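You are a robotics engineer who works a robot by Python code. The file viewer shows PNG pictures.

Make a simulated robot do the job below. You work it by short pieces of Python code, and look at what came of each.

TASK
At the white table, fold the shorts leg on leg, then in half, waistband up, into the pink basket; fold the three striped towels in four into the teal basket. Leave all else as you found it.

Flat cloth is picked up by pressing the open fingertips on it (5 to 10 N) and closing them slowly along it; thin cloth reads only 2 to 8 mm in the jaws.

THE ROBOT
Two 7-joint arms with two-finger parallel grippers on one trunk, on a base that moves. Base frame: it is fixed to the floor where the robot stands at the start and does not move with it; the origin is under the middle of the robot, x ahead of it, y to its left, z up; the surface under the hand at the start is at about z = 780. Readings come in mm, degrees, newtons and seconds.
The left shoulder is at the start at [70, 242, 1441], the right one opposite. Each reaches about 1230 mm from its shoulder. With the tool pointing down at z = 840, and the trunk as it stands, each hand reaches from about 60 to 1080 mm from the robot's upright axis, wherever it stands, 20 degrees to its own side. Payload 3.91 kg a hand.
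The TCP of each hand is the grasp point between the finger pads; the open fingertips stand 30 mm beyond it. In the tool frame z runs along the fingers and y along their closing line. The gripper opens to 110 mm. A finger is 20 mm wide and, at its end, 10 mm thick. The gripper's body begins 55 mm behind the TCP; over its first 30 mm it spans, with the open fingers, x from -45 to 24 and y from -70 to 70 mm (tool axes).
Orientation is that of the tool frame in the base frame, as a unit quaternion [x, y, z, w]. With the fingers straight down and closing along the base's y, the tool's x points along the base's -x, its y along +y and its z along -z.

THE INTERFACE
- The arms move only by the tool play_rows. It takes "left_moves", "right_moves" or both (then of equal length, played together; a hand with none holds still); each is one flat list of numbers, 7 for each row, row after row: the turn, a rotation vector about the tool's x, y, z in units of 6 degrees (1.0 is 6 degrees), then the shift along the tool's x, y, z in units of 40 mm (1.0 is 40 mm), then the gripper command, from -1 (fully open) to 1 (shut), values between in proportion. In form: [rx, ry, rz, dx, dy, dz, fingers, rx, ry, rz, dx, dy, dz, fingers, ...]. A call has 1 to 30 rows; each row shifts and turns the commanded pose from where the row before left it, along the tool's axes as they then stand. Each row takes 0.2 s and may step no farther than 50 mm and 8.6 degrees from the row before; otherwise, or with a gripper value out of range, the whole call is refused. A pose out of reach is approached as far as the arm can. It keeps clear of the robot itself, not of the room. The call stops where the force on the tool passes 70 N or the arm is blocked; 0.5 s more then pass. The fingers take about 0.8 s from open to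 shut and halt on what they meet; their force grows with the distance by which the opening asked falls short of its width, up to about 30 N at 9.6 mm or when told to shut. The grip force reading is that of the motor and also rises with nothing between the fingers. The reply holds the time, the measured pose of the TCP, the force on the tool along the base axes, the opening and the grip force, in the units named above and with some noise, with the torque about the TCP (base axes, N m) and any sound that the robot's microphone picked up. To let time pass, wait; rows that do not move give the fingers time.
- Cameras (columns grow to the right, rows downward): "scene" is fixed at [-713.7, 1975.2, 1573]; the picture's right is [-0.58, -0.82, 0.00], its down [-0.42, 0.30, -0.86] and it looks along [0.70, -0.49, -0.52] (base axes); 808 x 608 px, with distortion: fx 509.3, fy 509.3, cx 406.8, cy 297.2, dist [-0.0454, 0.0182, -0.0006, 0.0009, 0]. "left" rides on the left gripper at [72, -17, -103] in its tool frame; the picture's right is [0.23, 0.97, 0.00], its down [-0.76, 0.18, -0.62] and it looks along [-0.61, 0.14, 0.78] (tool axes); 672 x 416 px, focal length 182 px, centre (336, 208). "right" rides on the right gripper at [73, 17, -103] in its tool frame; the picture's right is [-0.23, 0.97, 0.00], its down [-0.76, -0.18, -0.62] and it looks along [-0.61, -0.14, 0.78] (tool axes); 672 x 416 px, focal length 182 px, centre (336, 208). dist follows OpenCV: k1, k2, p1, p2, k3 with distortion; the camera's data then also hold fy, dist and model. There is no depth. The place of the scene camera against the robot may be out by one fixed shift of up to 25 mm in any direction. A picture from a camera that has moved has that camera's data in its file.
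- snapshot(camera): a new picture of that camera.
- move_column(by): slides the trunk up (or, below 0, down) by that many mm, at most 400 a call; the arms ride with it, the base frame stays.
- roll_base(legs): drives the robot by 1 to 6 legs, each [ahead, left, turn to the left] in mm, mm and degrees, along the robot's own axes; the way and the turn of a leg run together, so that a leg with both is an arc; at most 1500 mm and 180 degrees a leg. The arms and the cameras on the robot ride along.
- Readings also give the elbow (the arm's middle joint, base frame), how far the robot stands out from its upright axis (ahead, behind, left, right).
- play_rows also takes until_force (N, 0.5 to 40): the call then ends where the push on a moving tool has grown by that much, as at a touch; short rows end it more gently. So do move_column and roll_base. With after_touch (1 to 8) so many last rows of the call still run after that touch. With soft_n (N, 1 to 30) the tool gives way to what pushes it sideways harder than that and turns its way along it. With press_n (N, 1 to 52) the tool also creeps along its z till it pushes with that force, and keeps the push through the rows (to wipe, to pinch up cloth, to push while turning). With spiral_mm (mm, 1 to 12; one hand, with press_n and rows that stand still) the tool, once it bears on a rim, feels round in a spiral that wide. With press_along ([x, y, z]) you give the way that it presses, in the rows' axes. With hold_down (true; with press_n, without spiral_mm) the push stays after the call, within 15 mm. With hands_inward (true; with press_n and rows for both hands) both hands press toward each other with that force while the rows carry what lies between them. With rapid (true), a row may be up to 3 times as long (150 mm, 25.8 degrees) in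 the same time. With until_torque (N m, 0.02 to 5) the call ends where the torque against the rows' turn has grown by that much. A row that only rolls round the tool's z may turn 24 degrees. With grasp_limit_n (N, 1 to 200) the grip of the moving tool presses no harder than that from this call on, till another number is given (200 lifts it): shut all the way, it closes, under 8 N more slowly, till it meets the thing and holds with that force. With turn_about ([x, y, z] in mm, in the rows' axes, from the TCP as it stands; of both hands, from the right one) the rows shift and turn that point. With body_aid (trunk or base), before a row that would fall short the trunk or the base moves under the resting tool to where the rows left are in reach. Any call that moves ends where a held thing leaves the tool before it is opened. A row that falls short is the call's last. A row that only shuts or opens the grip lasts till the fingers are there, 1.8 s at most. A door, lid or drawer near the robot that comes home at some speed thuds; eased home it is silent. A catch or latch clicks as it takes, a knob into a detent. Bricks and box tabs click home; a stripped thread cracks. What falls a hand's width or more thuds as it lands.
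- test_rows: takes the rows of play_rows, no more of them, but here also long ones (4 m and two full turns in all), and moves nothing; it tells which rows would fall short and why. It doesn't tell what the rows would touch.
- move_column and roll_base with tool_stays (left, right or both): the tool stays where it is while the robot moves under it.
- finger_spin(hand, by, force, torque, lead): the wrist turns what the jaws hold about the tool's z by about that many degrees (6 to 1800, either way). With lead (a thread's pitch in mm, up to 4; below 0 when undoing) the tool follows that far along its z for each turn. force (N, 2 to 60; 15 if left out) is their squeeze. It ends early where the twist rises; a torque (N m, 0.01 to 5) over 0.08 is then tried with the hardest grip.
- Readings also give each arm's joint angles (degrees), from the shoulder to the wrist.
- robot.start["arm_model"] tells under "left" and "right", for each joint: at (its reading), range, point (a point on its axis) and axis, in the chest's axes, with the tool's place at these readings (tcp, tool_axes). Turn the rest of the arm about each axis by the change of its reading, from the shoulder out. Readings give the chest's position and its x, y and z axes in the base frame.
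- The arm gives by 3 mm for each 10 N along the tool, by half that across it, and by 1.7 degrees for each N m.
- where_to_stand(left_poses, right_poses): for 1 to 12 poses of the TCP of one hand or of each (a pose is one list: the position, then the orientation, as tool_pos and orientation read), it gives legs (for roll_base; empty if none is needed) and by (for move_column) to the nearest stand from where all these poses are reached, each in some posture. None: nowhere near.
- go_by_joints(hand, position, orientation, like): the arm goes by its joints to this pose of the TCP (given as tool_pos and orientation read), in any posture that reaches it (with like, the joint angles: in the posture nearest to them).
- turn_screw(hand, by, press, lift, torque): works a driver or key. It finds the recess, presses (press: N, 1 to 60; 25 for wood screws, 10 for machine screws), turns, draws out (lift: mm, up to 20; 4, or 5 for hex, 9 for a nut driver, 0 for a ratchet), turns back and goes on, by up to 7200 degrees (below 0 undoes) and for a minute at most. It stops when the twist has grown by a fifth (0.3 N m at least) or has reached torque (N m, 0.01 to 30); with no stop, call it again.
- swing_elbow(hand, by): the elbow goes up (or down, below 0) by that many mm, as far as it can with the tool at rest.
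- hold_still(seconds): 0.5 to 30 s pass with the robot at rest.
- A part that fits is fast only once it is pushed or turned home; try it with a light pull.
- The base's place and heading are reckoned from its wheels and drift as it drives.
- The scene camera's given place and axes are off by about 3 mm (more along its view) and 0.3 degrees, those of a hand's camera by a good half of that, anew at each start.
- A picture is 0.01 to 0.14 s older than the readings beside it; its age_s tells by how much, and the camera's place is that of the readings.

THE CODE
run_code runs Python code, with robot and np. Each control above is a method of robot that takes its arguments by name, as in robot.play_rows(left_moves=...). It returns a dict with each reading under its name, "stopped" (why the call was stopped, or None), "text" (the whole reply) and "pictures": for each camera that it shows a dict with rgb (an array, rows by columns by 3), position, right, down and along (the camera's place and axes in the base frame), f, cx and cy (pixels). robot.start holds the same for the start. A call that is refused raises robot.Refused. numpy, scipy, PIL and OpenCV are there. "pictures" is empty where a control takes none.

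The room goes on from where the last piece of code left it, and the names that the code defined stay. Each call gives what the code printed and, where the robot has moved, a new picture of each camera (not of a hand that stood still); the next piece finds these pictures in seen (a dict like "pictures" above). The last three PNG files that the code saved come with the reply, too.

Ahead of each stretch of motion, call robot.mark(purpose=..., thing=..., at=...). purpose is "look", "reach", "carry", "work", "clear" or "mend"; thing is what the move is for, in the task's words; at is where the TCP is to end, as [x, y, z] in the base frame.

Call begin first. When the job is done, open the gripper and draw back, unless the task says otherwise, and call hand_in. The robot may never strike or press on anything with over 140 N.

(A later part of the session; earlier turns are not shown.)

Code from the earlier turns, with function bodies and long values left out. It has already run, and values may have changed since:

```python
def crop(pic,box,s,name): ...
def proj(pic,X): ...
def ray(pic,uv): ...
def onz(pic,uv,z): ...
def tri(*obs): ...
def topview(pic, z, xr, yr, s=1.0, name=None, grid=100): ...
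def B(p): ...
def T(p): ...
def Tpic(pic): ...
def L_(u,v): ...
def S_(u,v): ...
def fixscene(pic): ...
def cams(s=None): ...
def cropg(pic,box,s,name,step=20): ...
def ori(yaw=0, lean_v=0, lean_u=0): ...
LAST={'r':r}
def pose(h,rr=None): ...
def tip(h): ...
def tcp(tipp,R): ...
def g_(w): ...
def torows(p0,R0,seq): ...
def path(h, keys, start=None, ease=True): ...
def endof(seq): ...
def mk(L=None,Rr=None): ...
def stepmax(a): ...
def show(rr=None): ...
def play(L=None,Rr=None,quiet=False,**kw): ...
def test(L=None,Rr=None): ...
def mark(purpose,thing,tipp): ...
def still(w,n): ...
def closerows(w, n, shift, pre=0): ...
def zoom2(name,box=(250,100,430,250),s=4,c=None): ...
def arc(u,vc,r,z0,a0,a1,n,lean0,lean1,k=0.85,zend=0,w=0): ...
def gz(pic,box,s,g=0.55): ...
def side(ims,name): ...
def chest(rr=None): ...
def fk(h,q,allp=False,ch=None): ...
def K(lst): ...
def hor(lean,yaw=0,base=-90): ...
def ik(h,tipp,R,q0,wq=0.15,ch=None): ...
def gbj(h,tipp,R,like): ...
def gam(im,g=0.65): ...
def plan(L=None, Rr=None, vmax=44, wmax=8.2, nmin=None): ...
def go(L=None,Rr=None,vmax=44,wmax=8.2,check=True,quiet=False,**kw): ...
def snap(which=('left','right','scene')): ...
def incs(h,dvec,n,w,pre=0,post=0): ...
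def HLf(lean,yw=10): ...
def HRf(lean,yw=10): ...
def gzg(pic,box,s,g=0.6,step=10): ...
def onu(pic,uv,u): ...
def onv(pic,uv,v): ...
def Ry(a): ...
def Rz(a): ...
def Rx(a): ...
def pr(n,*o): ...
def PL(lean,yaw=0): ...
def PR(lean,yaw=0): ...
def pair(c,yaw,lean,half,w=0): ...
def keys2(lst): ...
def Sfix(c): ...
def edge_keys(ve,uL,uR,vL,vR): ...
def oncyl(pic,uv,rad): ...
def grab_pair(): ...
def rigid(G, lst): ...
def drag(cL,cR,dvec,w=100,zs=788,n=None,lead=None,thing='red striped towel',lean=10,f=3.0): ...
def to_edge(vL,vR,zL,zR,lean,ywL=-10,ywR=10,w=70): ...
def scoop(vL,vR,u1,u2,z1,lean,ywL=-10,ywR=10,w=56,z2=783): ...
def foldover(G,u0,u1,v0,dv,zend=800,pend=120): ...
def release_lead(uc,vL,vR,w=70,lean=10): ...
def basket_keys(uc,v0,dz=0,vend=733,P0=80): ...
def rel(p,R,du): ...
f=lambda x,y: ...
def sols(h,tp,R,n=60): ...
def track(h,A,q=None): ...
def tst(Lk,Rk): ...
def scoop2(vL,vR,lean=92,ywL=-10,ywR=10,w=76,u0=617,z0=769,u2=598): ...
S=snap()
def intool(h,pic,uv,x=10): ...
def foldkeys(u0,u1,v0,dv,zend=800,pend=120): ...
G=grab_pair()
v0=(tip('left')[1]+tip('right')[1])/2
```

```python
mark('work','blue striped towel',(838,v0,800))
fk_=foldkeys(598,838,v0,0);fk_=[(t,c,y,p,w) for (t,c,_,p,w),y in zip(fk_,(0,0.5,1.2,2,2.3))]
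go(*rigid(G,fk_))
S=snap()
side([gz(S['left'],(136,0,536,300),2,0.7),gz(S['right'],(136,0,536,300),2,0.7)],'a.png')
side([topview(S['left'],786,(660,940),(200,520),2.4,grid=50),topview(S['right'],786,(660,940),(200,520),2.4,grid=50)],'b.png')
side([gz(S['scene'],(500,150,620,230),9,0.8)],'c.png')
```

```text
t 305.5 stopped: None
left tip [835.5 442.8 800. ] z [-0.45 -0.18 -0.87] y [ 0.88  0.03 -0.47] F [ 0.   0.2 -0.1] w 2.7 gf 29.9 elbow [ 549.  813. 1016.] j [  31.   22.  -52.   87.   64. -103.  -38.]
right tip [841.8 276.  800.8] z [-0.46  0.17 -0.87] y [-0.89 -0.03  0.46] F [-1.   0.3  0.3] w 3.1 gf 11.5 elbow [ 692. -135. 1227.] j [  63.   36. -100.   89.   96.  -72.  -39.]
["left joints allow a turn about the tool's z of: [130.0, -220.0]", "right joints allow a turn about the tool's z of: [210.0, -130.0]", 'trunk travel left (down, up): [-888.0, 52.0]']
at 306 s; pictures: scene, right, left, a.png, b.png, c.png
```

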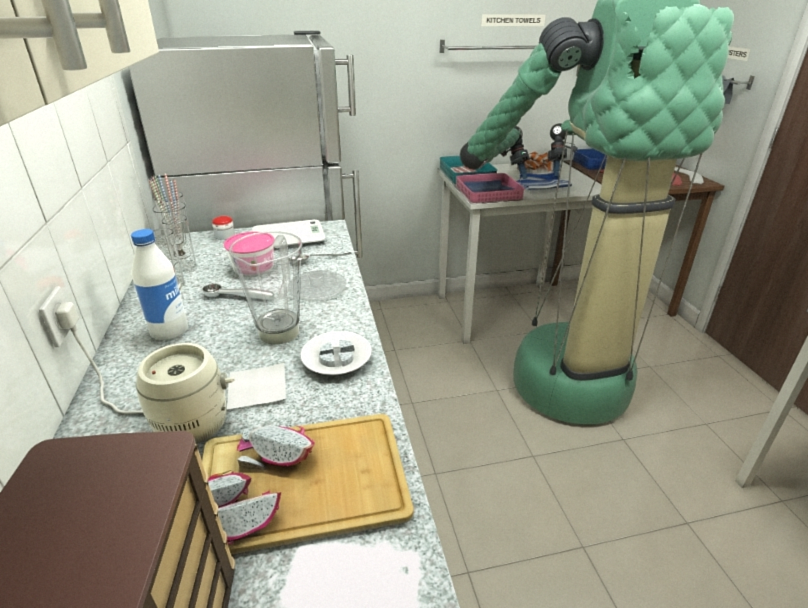

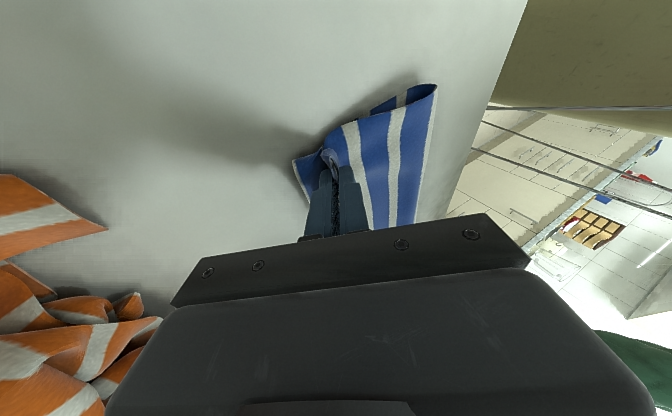

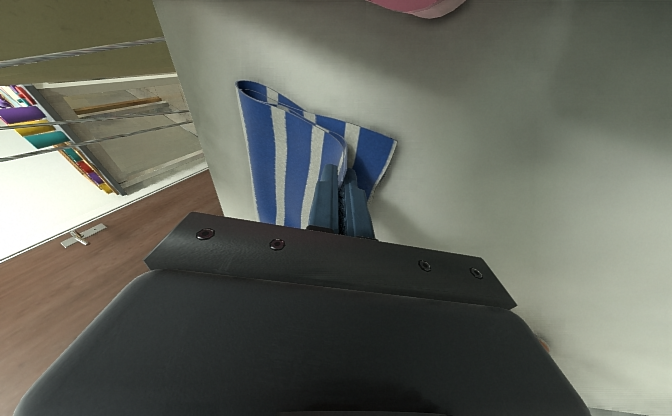

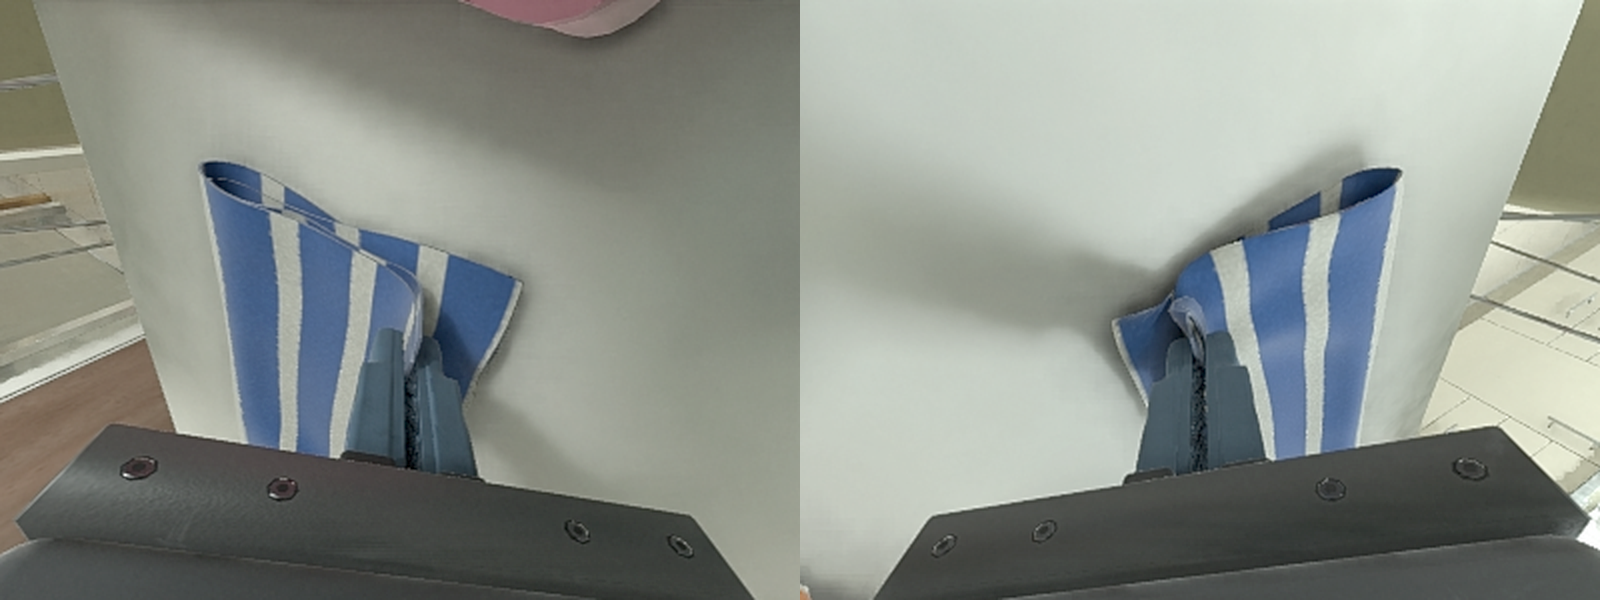

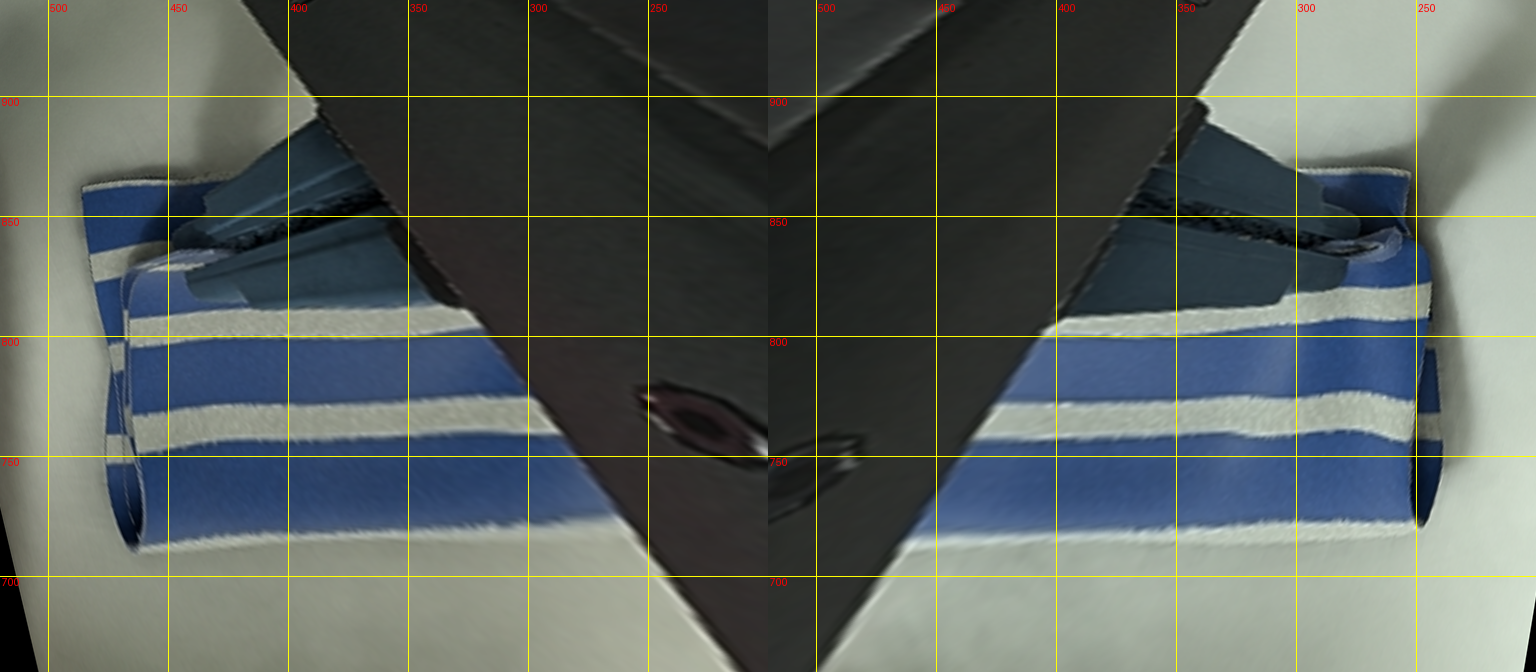

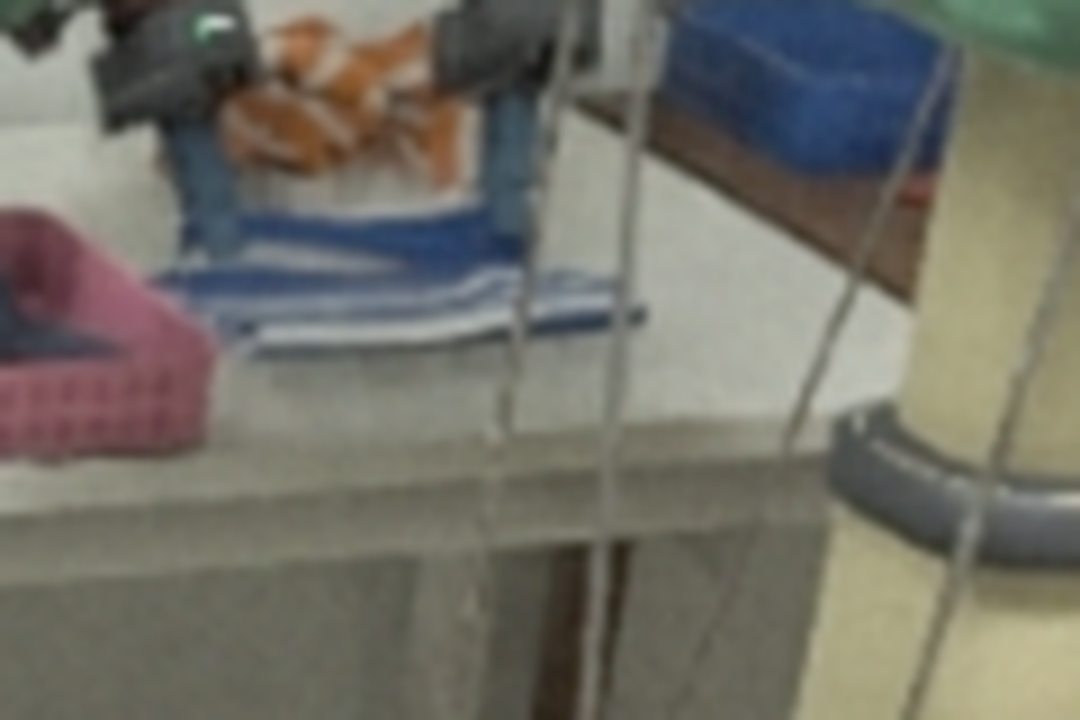

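```python
drag((812,425),(812,290),(-139,0,0),w=70,zs=792,lead=release_lead(812,425,290),thing='blue striped towel')
S=snap()
side([gz(S['left'],(136,0,536,300),2,0.7),gz(S['right'],(136,0,536,300),2,0.7)],'a.png')
side([topview(S['left'],787,(540,800),(200,520),2.4,grid=50),topview(S['right'],787,(540,800),(200,520),2.4,grid=50)],'b.png')
side([gz(S['scene'],(500,150,620,230),9,0.8)],'c.png')
```

```text
t 318.3 stopped: None
left tip [672.9 423.4 786.1] z [ 0.   -0.18 -0.98] y [ 1. -0.  0.] F [ 0.3 -0.2  2.6] w 69.7 gf 0.5 elbow [417. 897. 996.] j [ 16.  33. -60. 116.  35. -85. -28.]
right tip [673.3 290.6 785.7] z [ 0.    0.17 -0.99] y [-1.    0.01 -0.  ] F [0.5 0.4 3.7] w 70.4 gf 0.6 elbow [ 618. -205. 1201.] j [  55.   44. -106.  119.   46.  -60.   -2.]
["left joints allow a turn about the tool's z of: [200.0, -170.0]", "right joints allow a turn about the tool's z of: [250.0, -200.0]", 'trunk travel left (down, up): [-888.0, 52.0]']
at 318 s; pictures: scene, right, left, a.png, b.png, c.png
```

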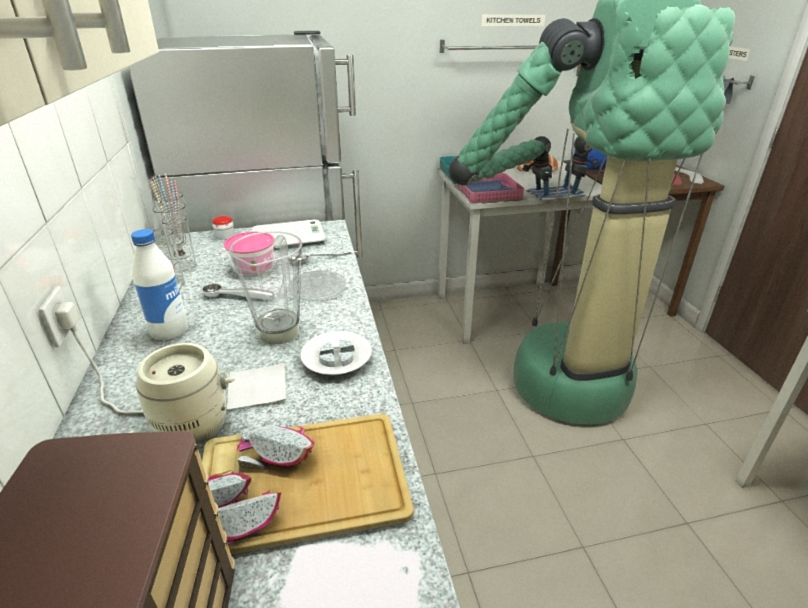

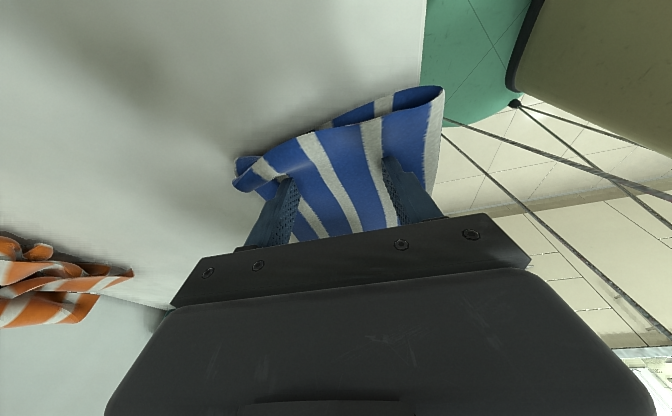

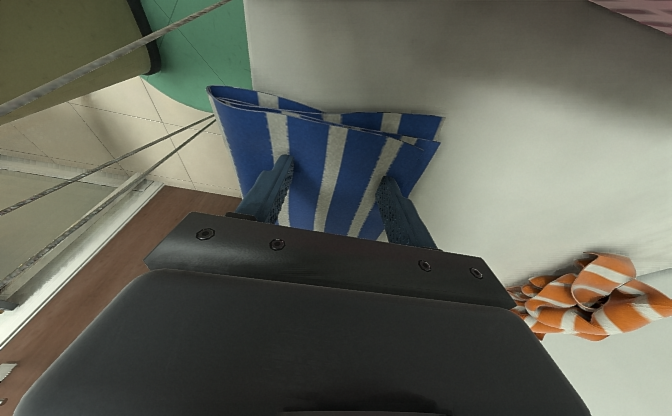

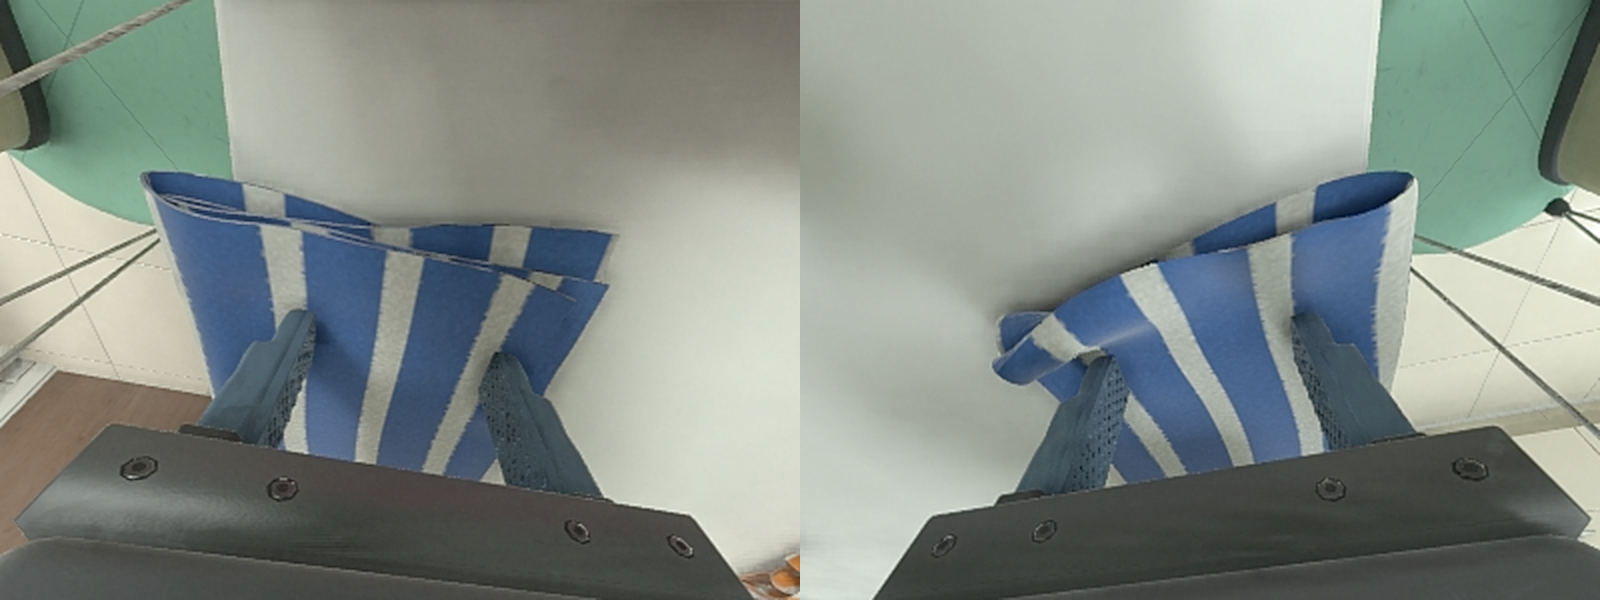

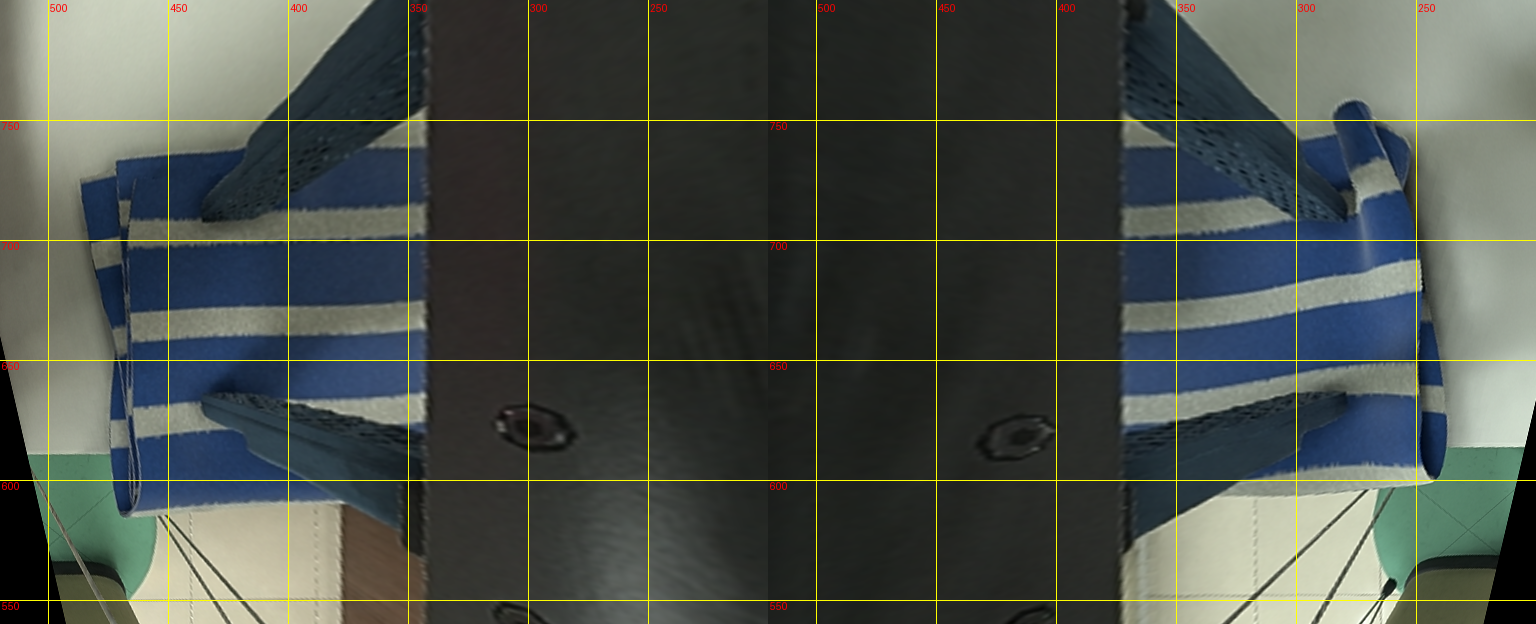

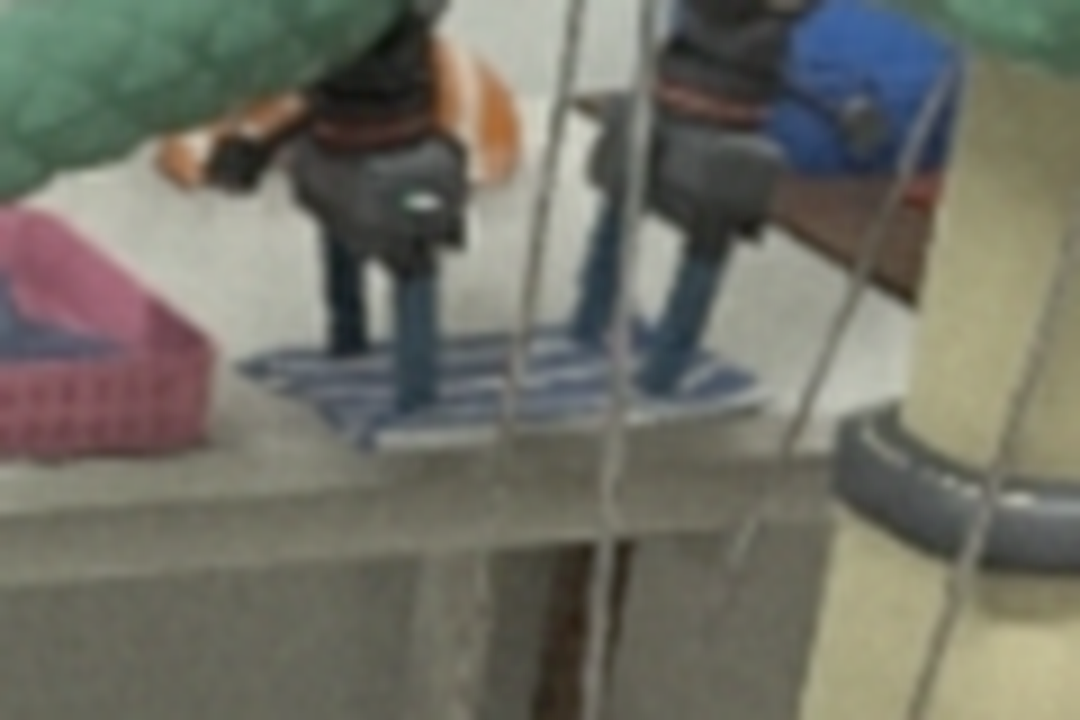

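```python
mark('work','blue striped towel',(656,357,786))
rr=robot.play_rows(left_moves=incs('left',(-11,0,0),4,70,pre=1),right_moves=incs('right',(-22,0,0),4,70,pre=1),press_n=3.0);LAST['r']=rr;show()
mark('reach','blue striped towel',(556,350,782))
to_edge(421,279,782,782,80,ywL=5,ywR=14,w=60)
S=snap()
side([gz(S['left'],(236,60,436,260),4,0.7),gz(S['right'],(236,60,436,260),4,0.7)],'a.png')
side([gz(S['scene'],(500,150,620,230),9,0.8)],'c.png')
```

```text
t 319.8 stopped: None
left tip [661.6 423.2 786. ] z [ 0.   -0.18 -0.98] y [ 1. -0.  0.] F [ 0.4 -0.1  3.4] w 70.0 gf 0.2 elbow [411. 900. 996.] j [ 16.  33. -60. 117.  34. -85. -27.]
right tip [651.4 290.3 785.9] z [ 0.    0.17 -0.99] y [-1.    0.01 -0.  ] F [0.5 0.1 2. ] w 70.0 gf 0.1 elbow [ 610. -209. 1196.] j [  54.   45. -107.  121.   44.  -61.   -1.]
["left joints allow a turn about the tool's z of: [200.0, -170.0]", "right joints allow a turn about the tool's z of: [250.0, -200.0]", 'trunk travel left (down, up): [-888.0, 52.0]']
t 323.7 stopped: None
left tip [556.  417.  780.7] z [ 0.98  0.09 -0.17] y [0.17 0.01 0.98] F [-1.2  0.4  0. ] w 60.9 gf 0.1 elbow [276. 874. 961.] j [  1.  31. -84. 109. -77. -86.  11.]
right tip [555.4 269.3 781.5] z [ 0.95  0.25 -0.18] y [-0.17 -0.04 -0.98] F [ 0.2 -1.   1.4] w 60.2 gf 0.0 elbow [ 483. -195. 1071.] j [  30.   42. -121.  114.  -70.  -90.   26.]
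["left joints allow a turn about the tool's z of: [190.0, -160.0]", "right joints allow a turn about the tool's z of: [150.0, -200.0]", 'trunk travel left (down, up): [-888.0, 52.0]']
at 324 s; pictures: scene, right, left, a.png, c.png
```

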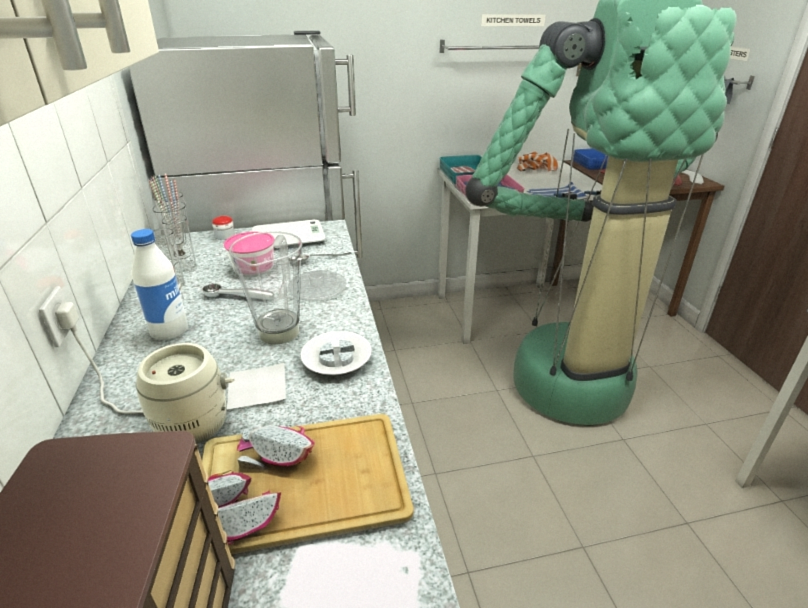

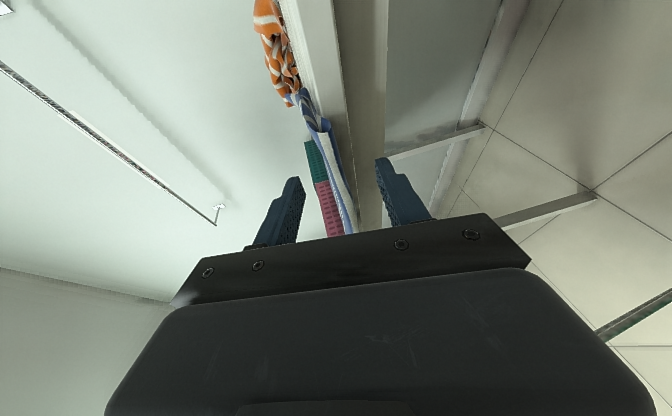

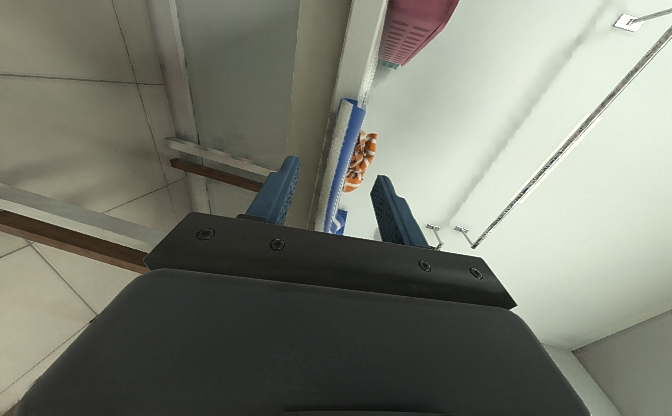

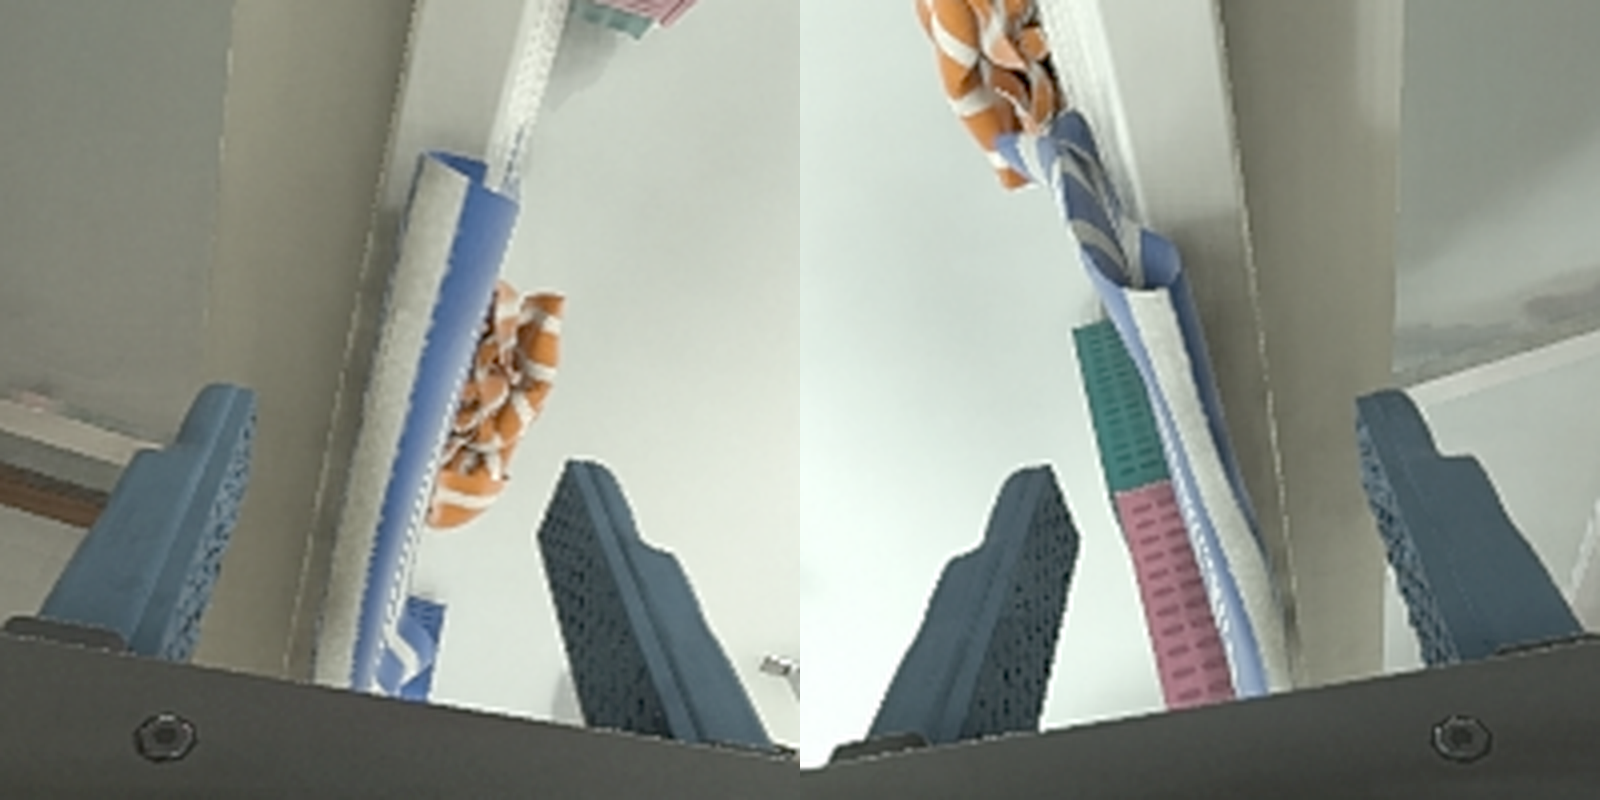

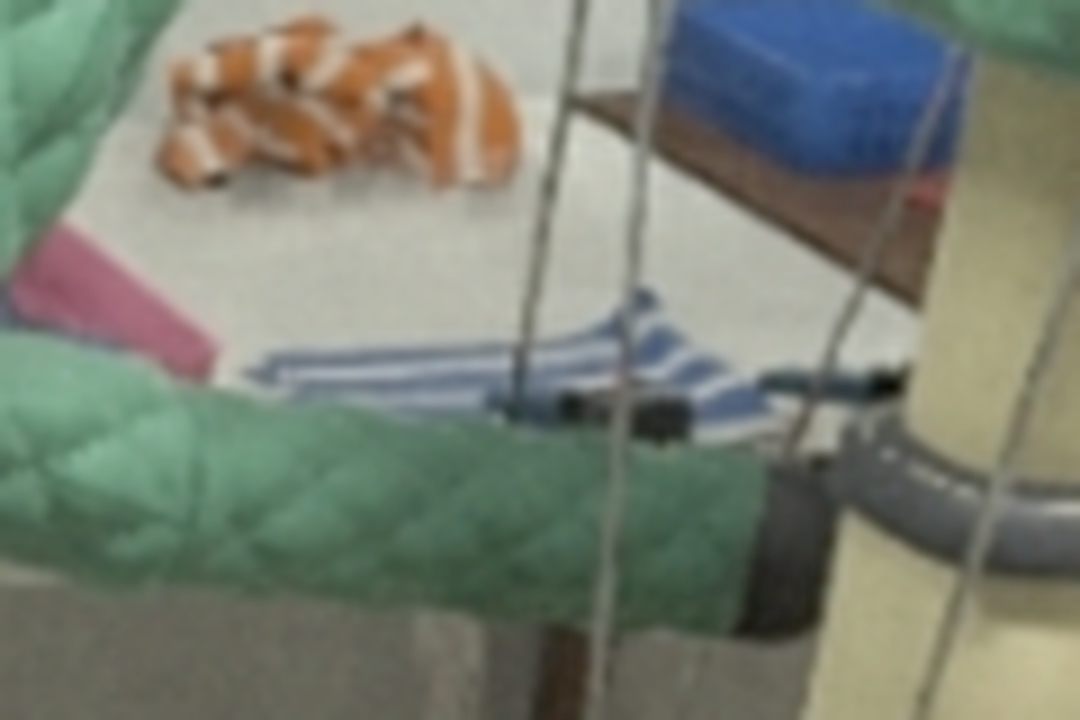

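```python
mark('reach','blue striped towel',(605,350,784))
scoop(421,279,604,605,782,80,ywL=5,ywR=14,w=52,z2=784)
S=snap()
side([gz(S['left'],(256,90,416,250),5,0.7),gz(S['right'],(256,90,416,250),5,0.7)],'a.png')
G=grab_pair()
def basket_keys2(uc,v0,dz,vend):
    s=vend-733
    return [(4,(615,v0+3,830),0,22,0),(9,(690,v0+25,915),-14,56,0),(15,(830,440,958),-58,72,0),(20,(965,505,960+dz/2),-88,70,0),(24,(uc,595+s,942+dz),-90,66,0),(27,(uc,660+s,900+dz),-90,62,0),(30,(uc,703+s,862+dz),-90,60,0),(34,(uc,vend,797+dz),-90,62,0)]
BK=rigid(G,basket_keys2(1002,350,8,727));tst(*BK);
```

```text
t 332.7 stopped: None
left tip [604.9 421.1 784.4] z [ 0.98  0.08 -0.18] y [0.18 0.02 0.98] F [-1.4  0.1  0. ] w 10.5 gf 30.1 elbow [303. 877. 963.] j [  4.  31. -82. 109. -73. -84.  11.]
right tip [604.6 278.7 784.6] z [ 0.96  0.24 -0.17] y [-0.17 -0.05 -0.99] F [ 0.2 -0.4  0.6] w 4.8 gf 6.9 elbow [ 502. -190. 1078.] j [  33.   42. -118.  113.  -66.  -88.   26.]
["left joints allow a turn about the tool's z of: [190.0, -160.0]", "right joints allow a turn about the tool's z of: [150.0, -210.0]", 'trunk travel left (down, up): [-888.0, 52.0]']
34 every row is in reach
at 333 s; pictures: scene, right, left, a.png
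```

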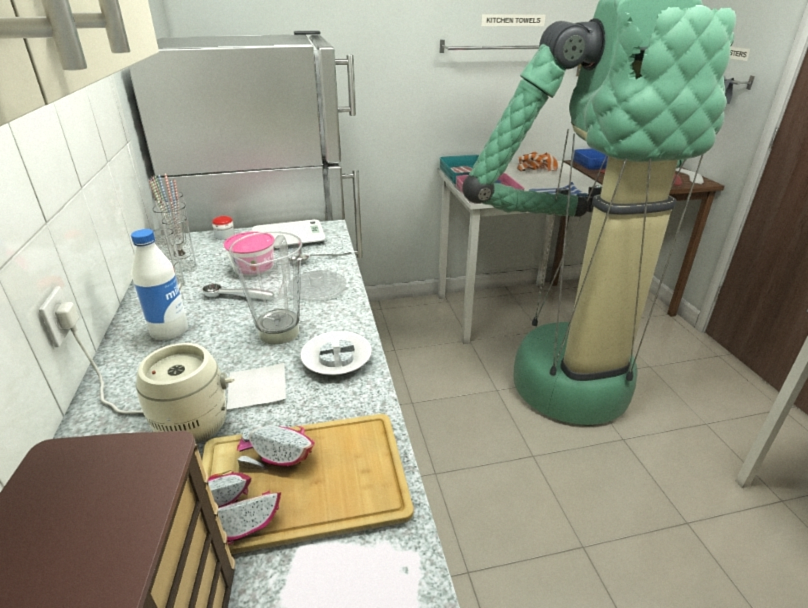

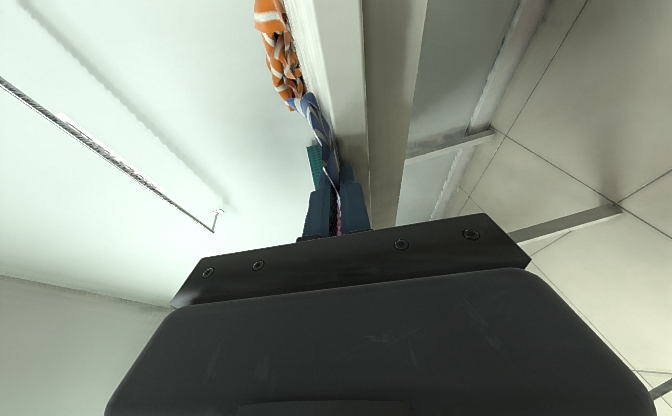

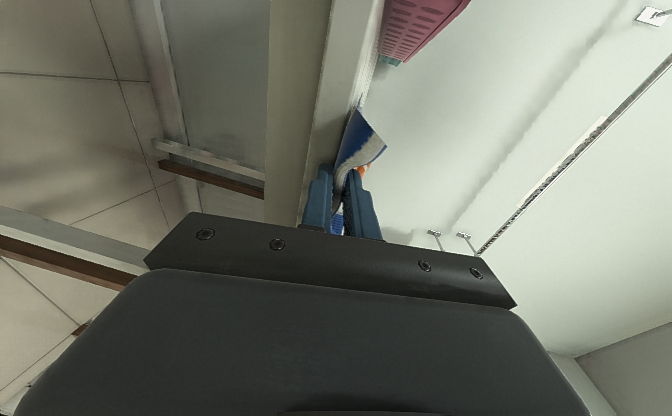

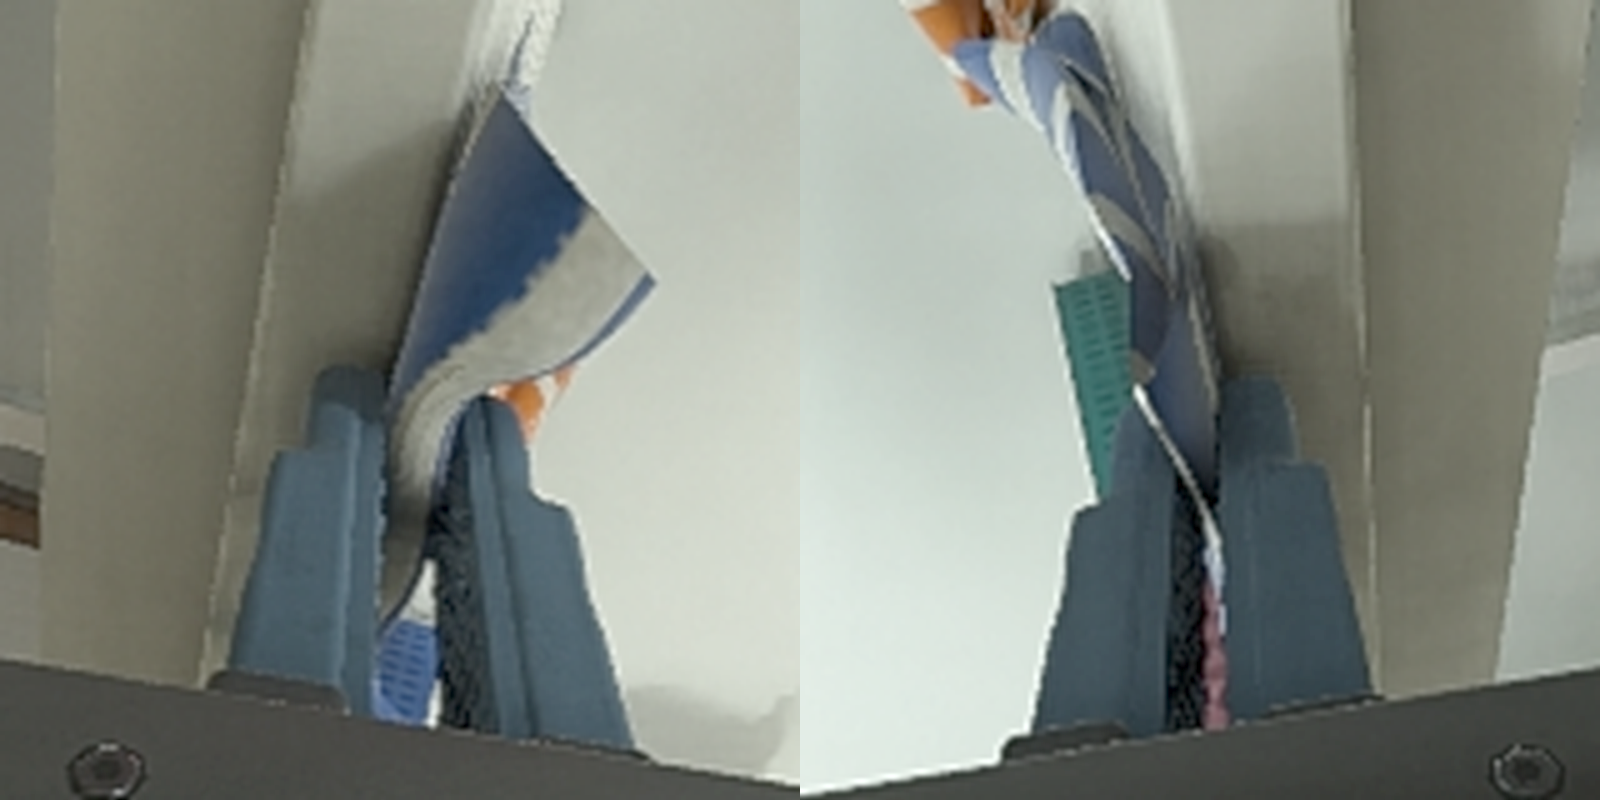

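```python
mark('carry','blue striped towel',(1002,727,805))
go(*BK)
S=snap()
side([gz(S['left'],(136,0,536,300),2,0.7),gz(S['right'],(136,0,536,300),2,0.7)],'a.png')
side([gz(S['scene'],(430,120,540,210),9,0.8)],'c.png')
```

```text
t 341.8 stopped: None
left tip [1071.9  726.9  805.4] z [ 0.08 -0.3  -0.95] y [ 0.02 -0.95  0.3 ] F [-0.6 -0.  -0.3] w 9.9 gf 29.1 elbow [ 595.  961. 1164.] j [  48.   41.  -64.   70.   77.  -64. -158.]
right tip [930.1 724.3 805.2] z [ 0.23 -0.3  -0.93] y [-0.05  0.95 -0.32] F [ 0.6 -0.4  1.1] w 4.4 gf 5.7 elbow [ 674.  337. 1124.] j [ 51. -16. -83.  52.  30. -92.  66.]
["left joints allow a turn about the tool's z of: [10.0, -50.0]", "right joints allow a turn about the tool's z of: [50.0, -250.0]", 'trunk travel left (down, up): [-888.0, 52.0]']
at 342 s; pictures: scene, right, left, a.png, c.png
```

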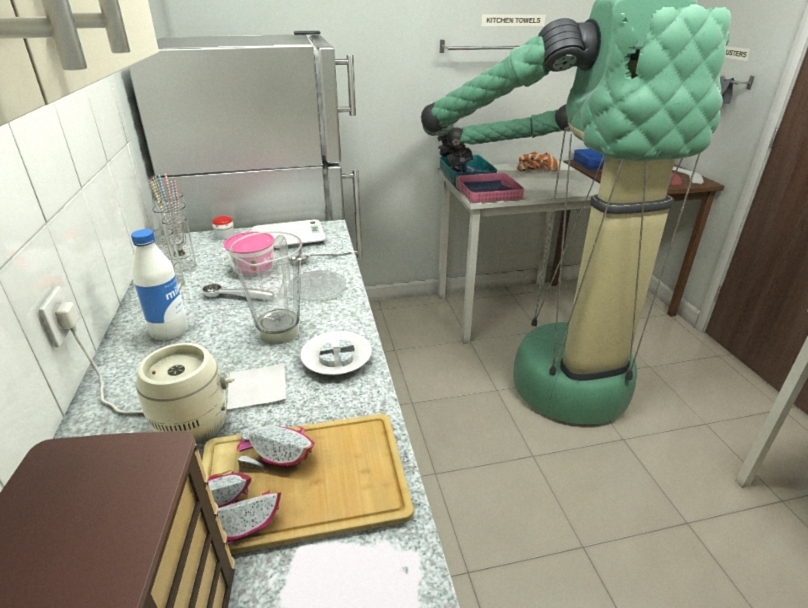

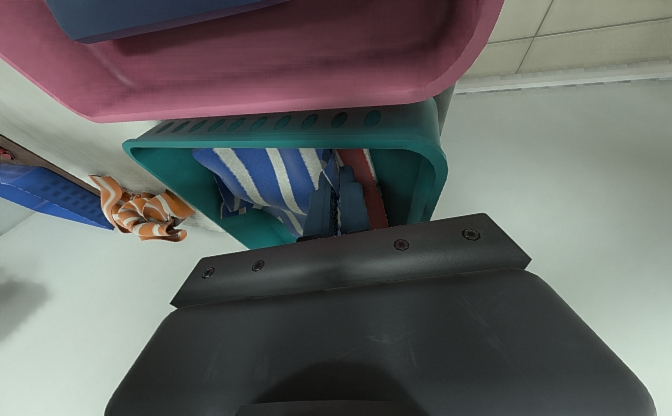

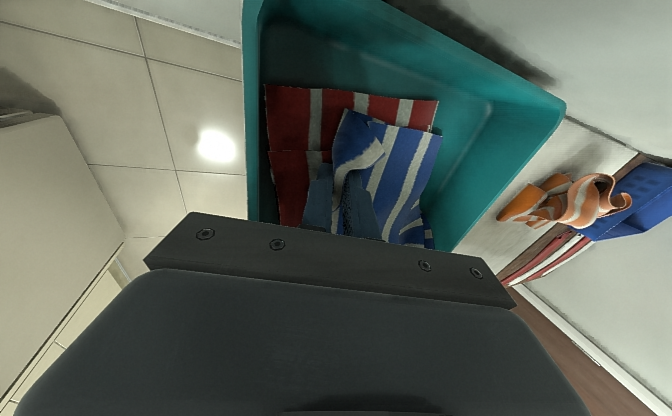

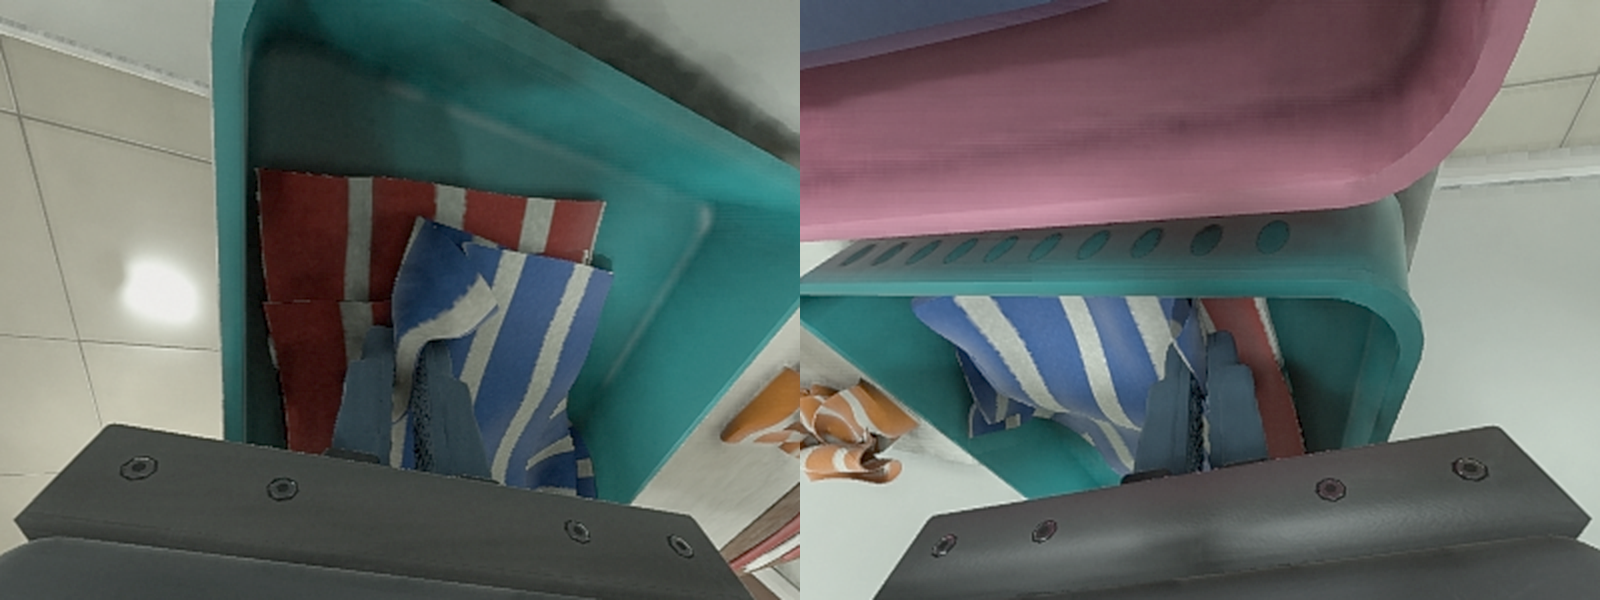

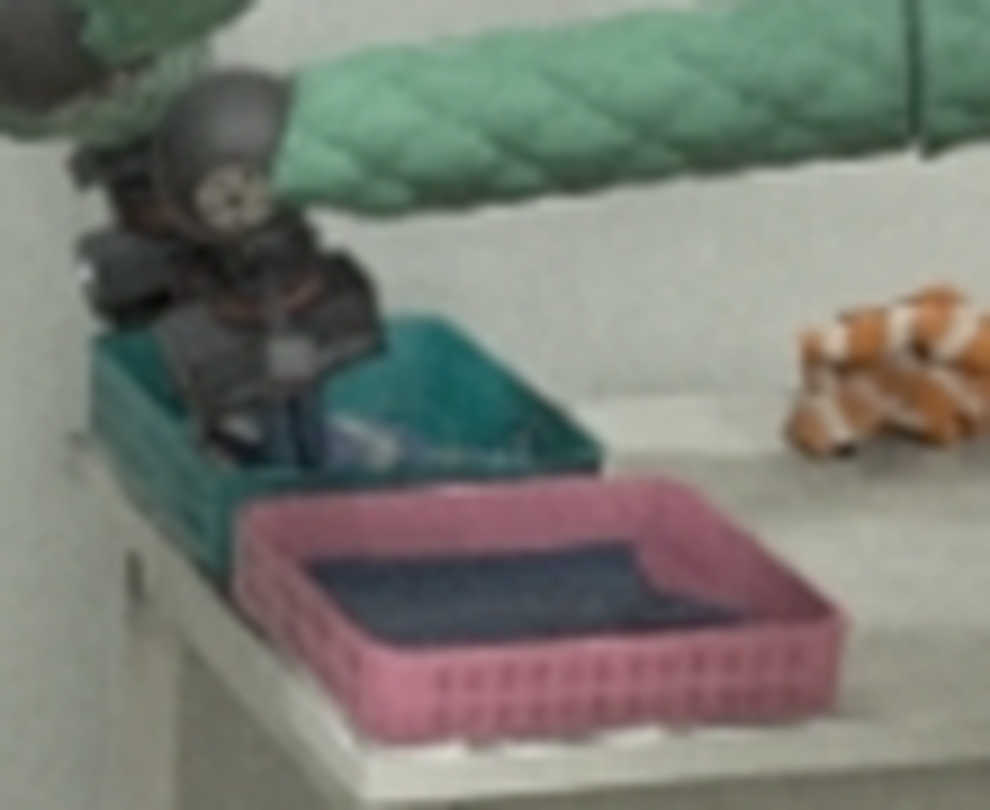

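```python
side([gzg(S['left'],(320,90,470,260),7,0.55,step=20)],'a.png')
side([gzg(S['right'],(180,130,350,260),8,0.55,step=20)],'b.png')
side([topview(S['left'],792,(860,1180),(550,800),2.5,grid=50),topview(S['right'],792,(860,1180),(550,800),2.5,grid=50)],'c.png')
```

```text
at 342 s; pictures: a.png, b.png, c.png
```

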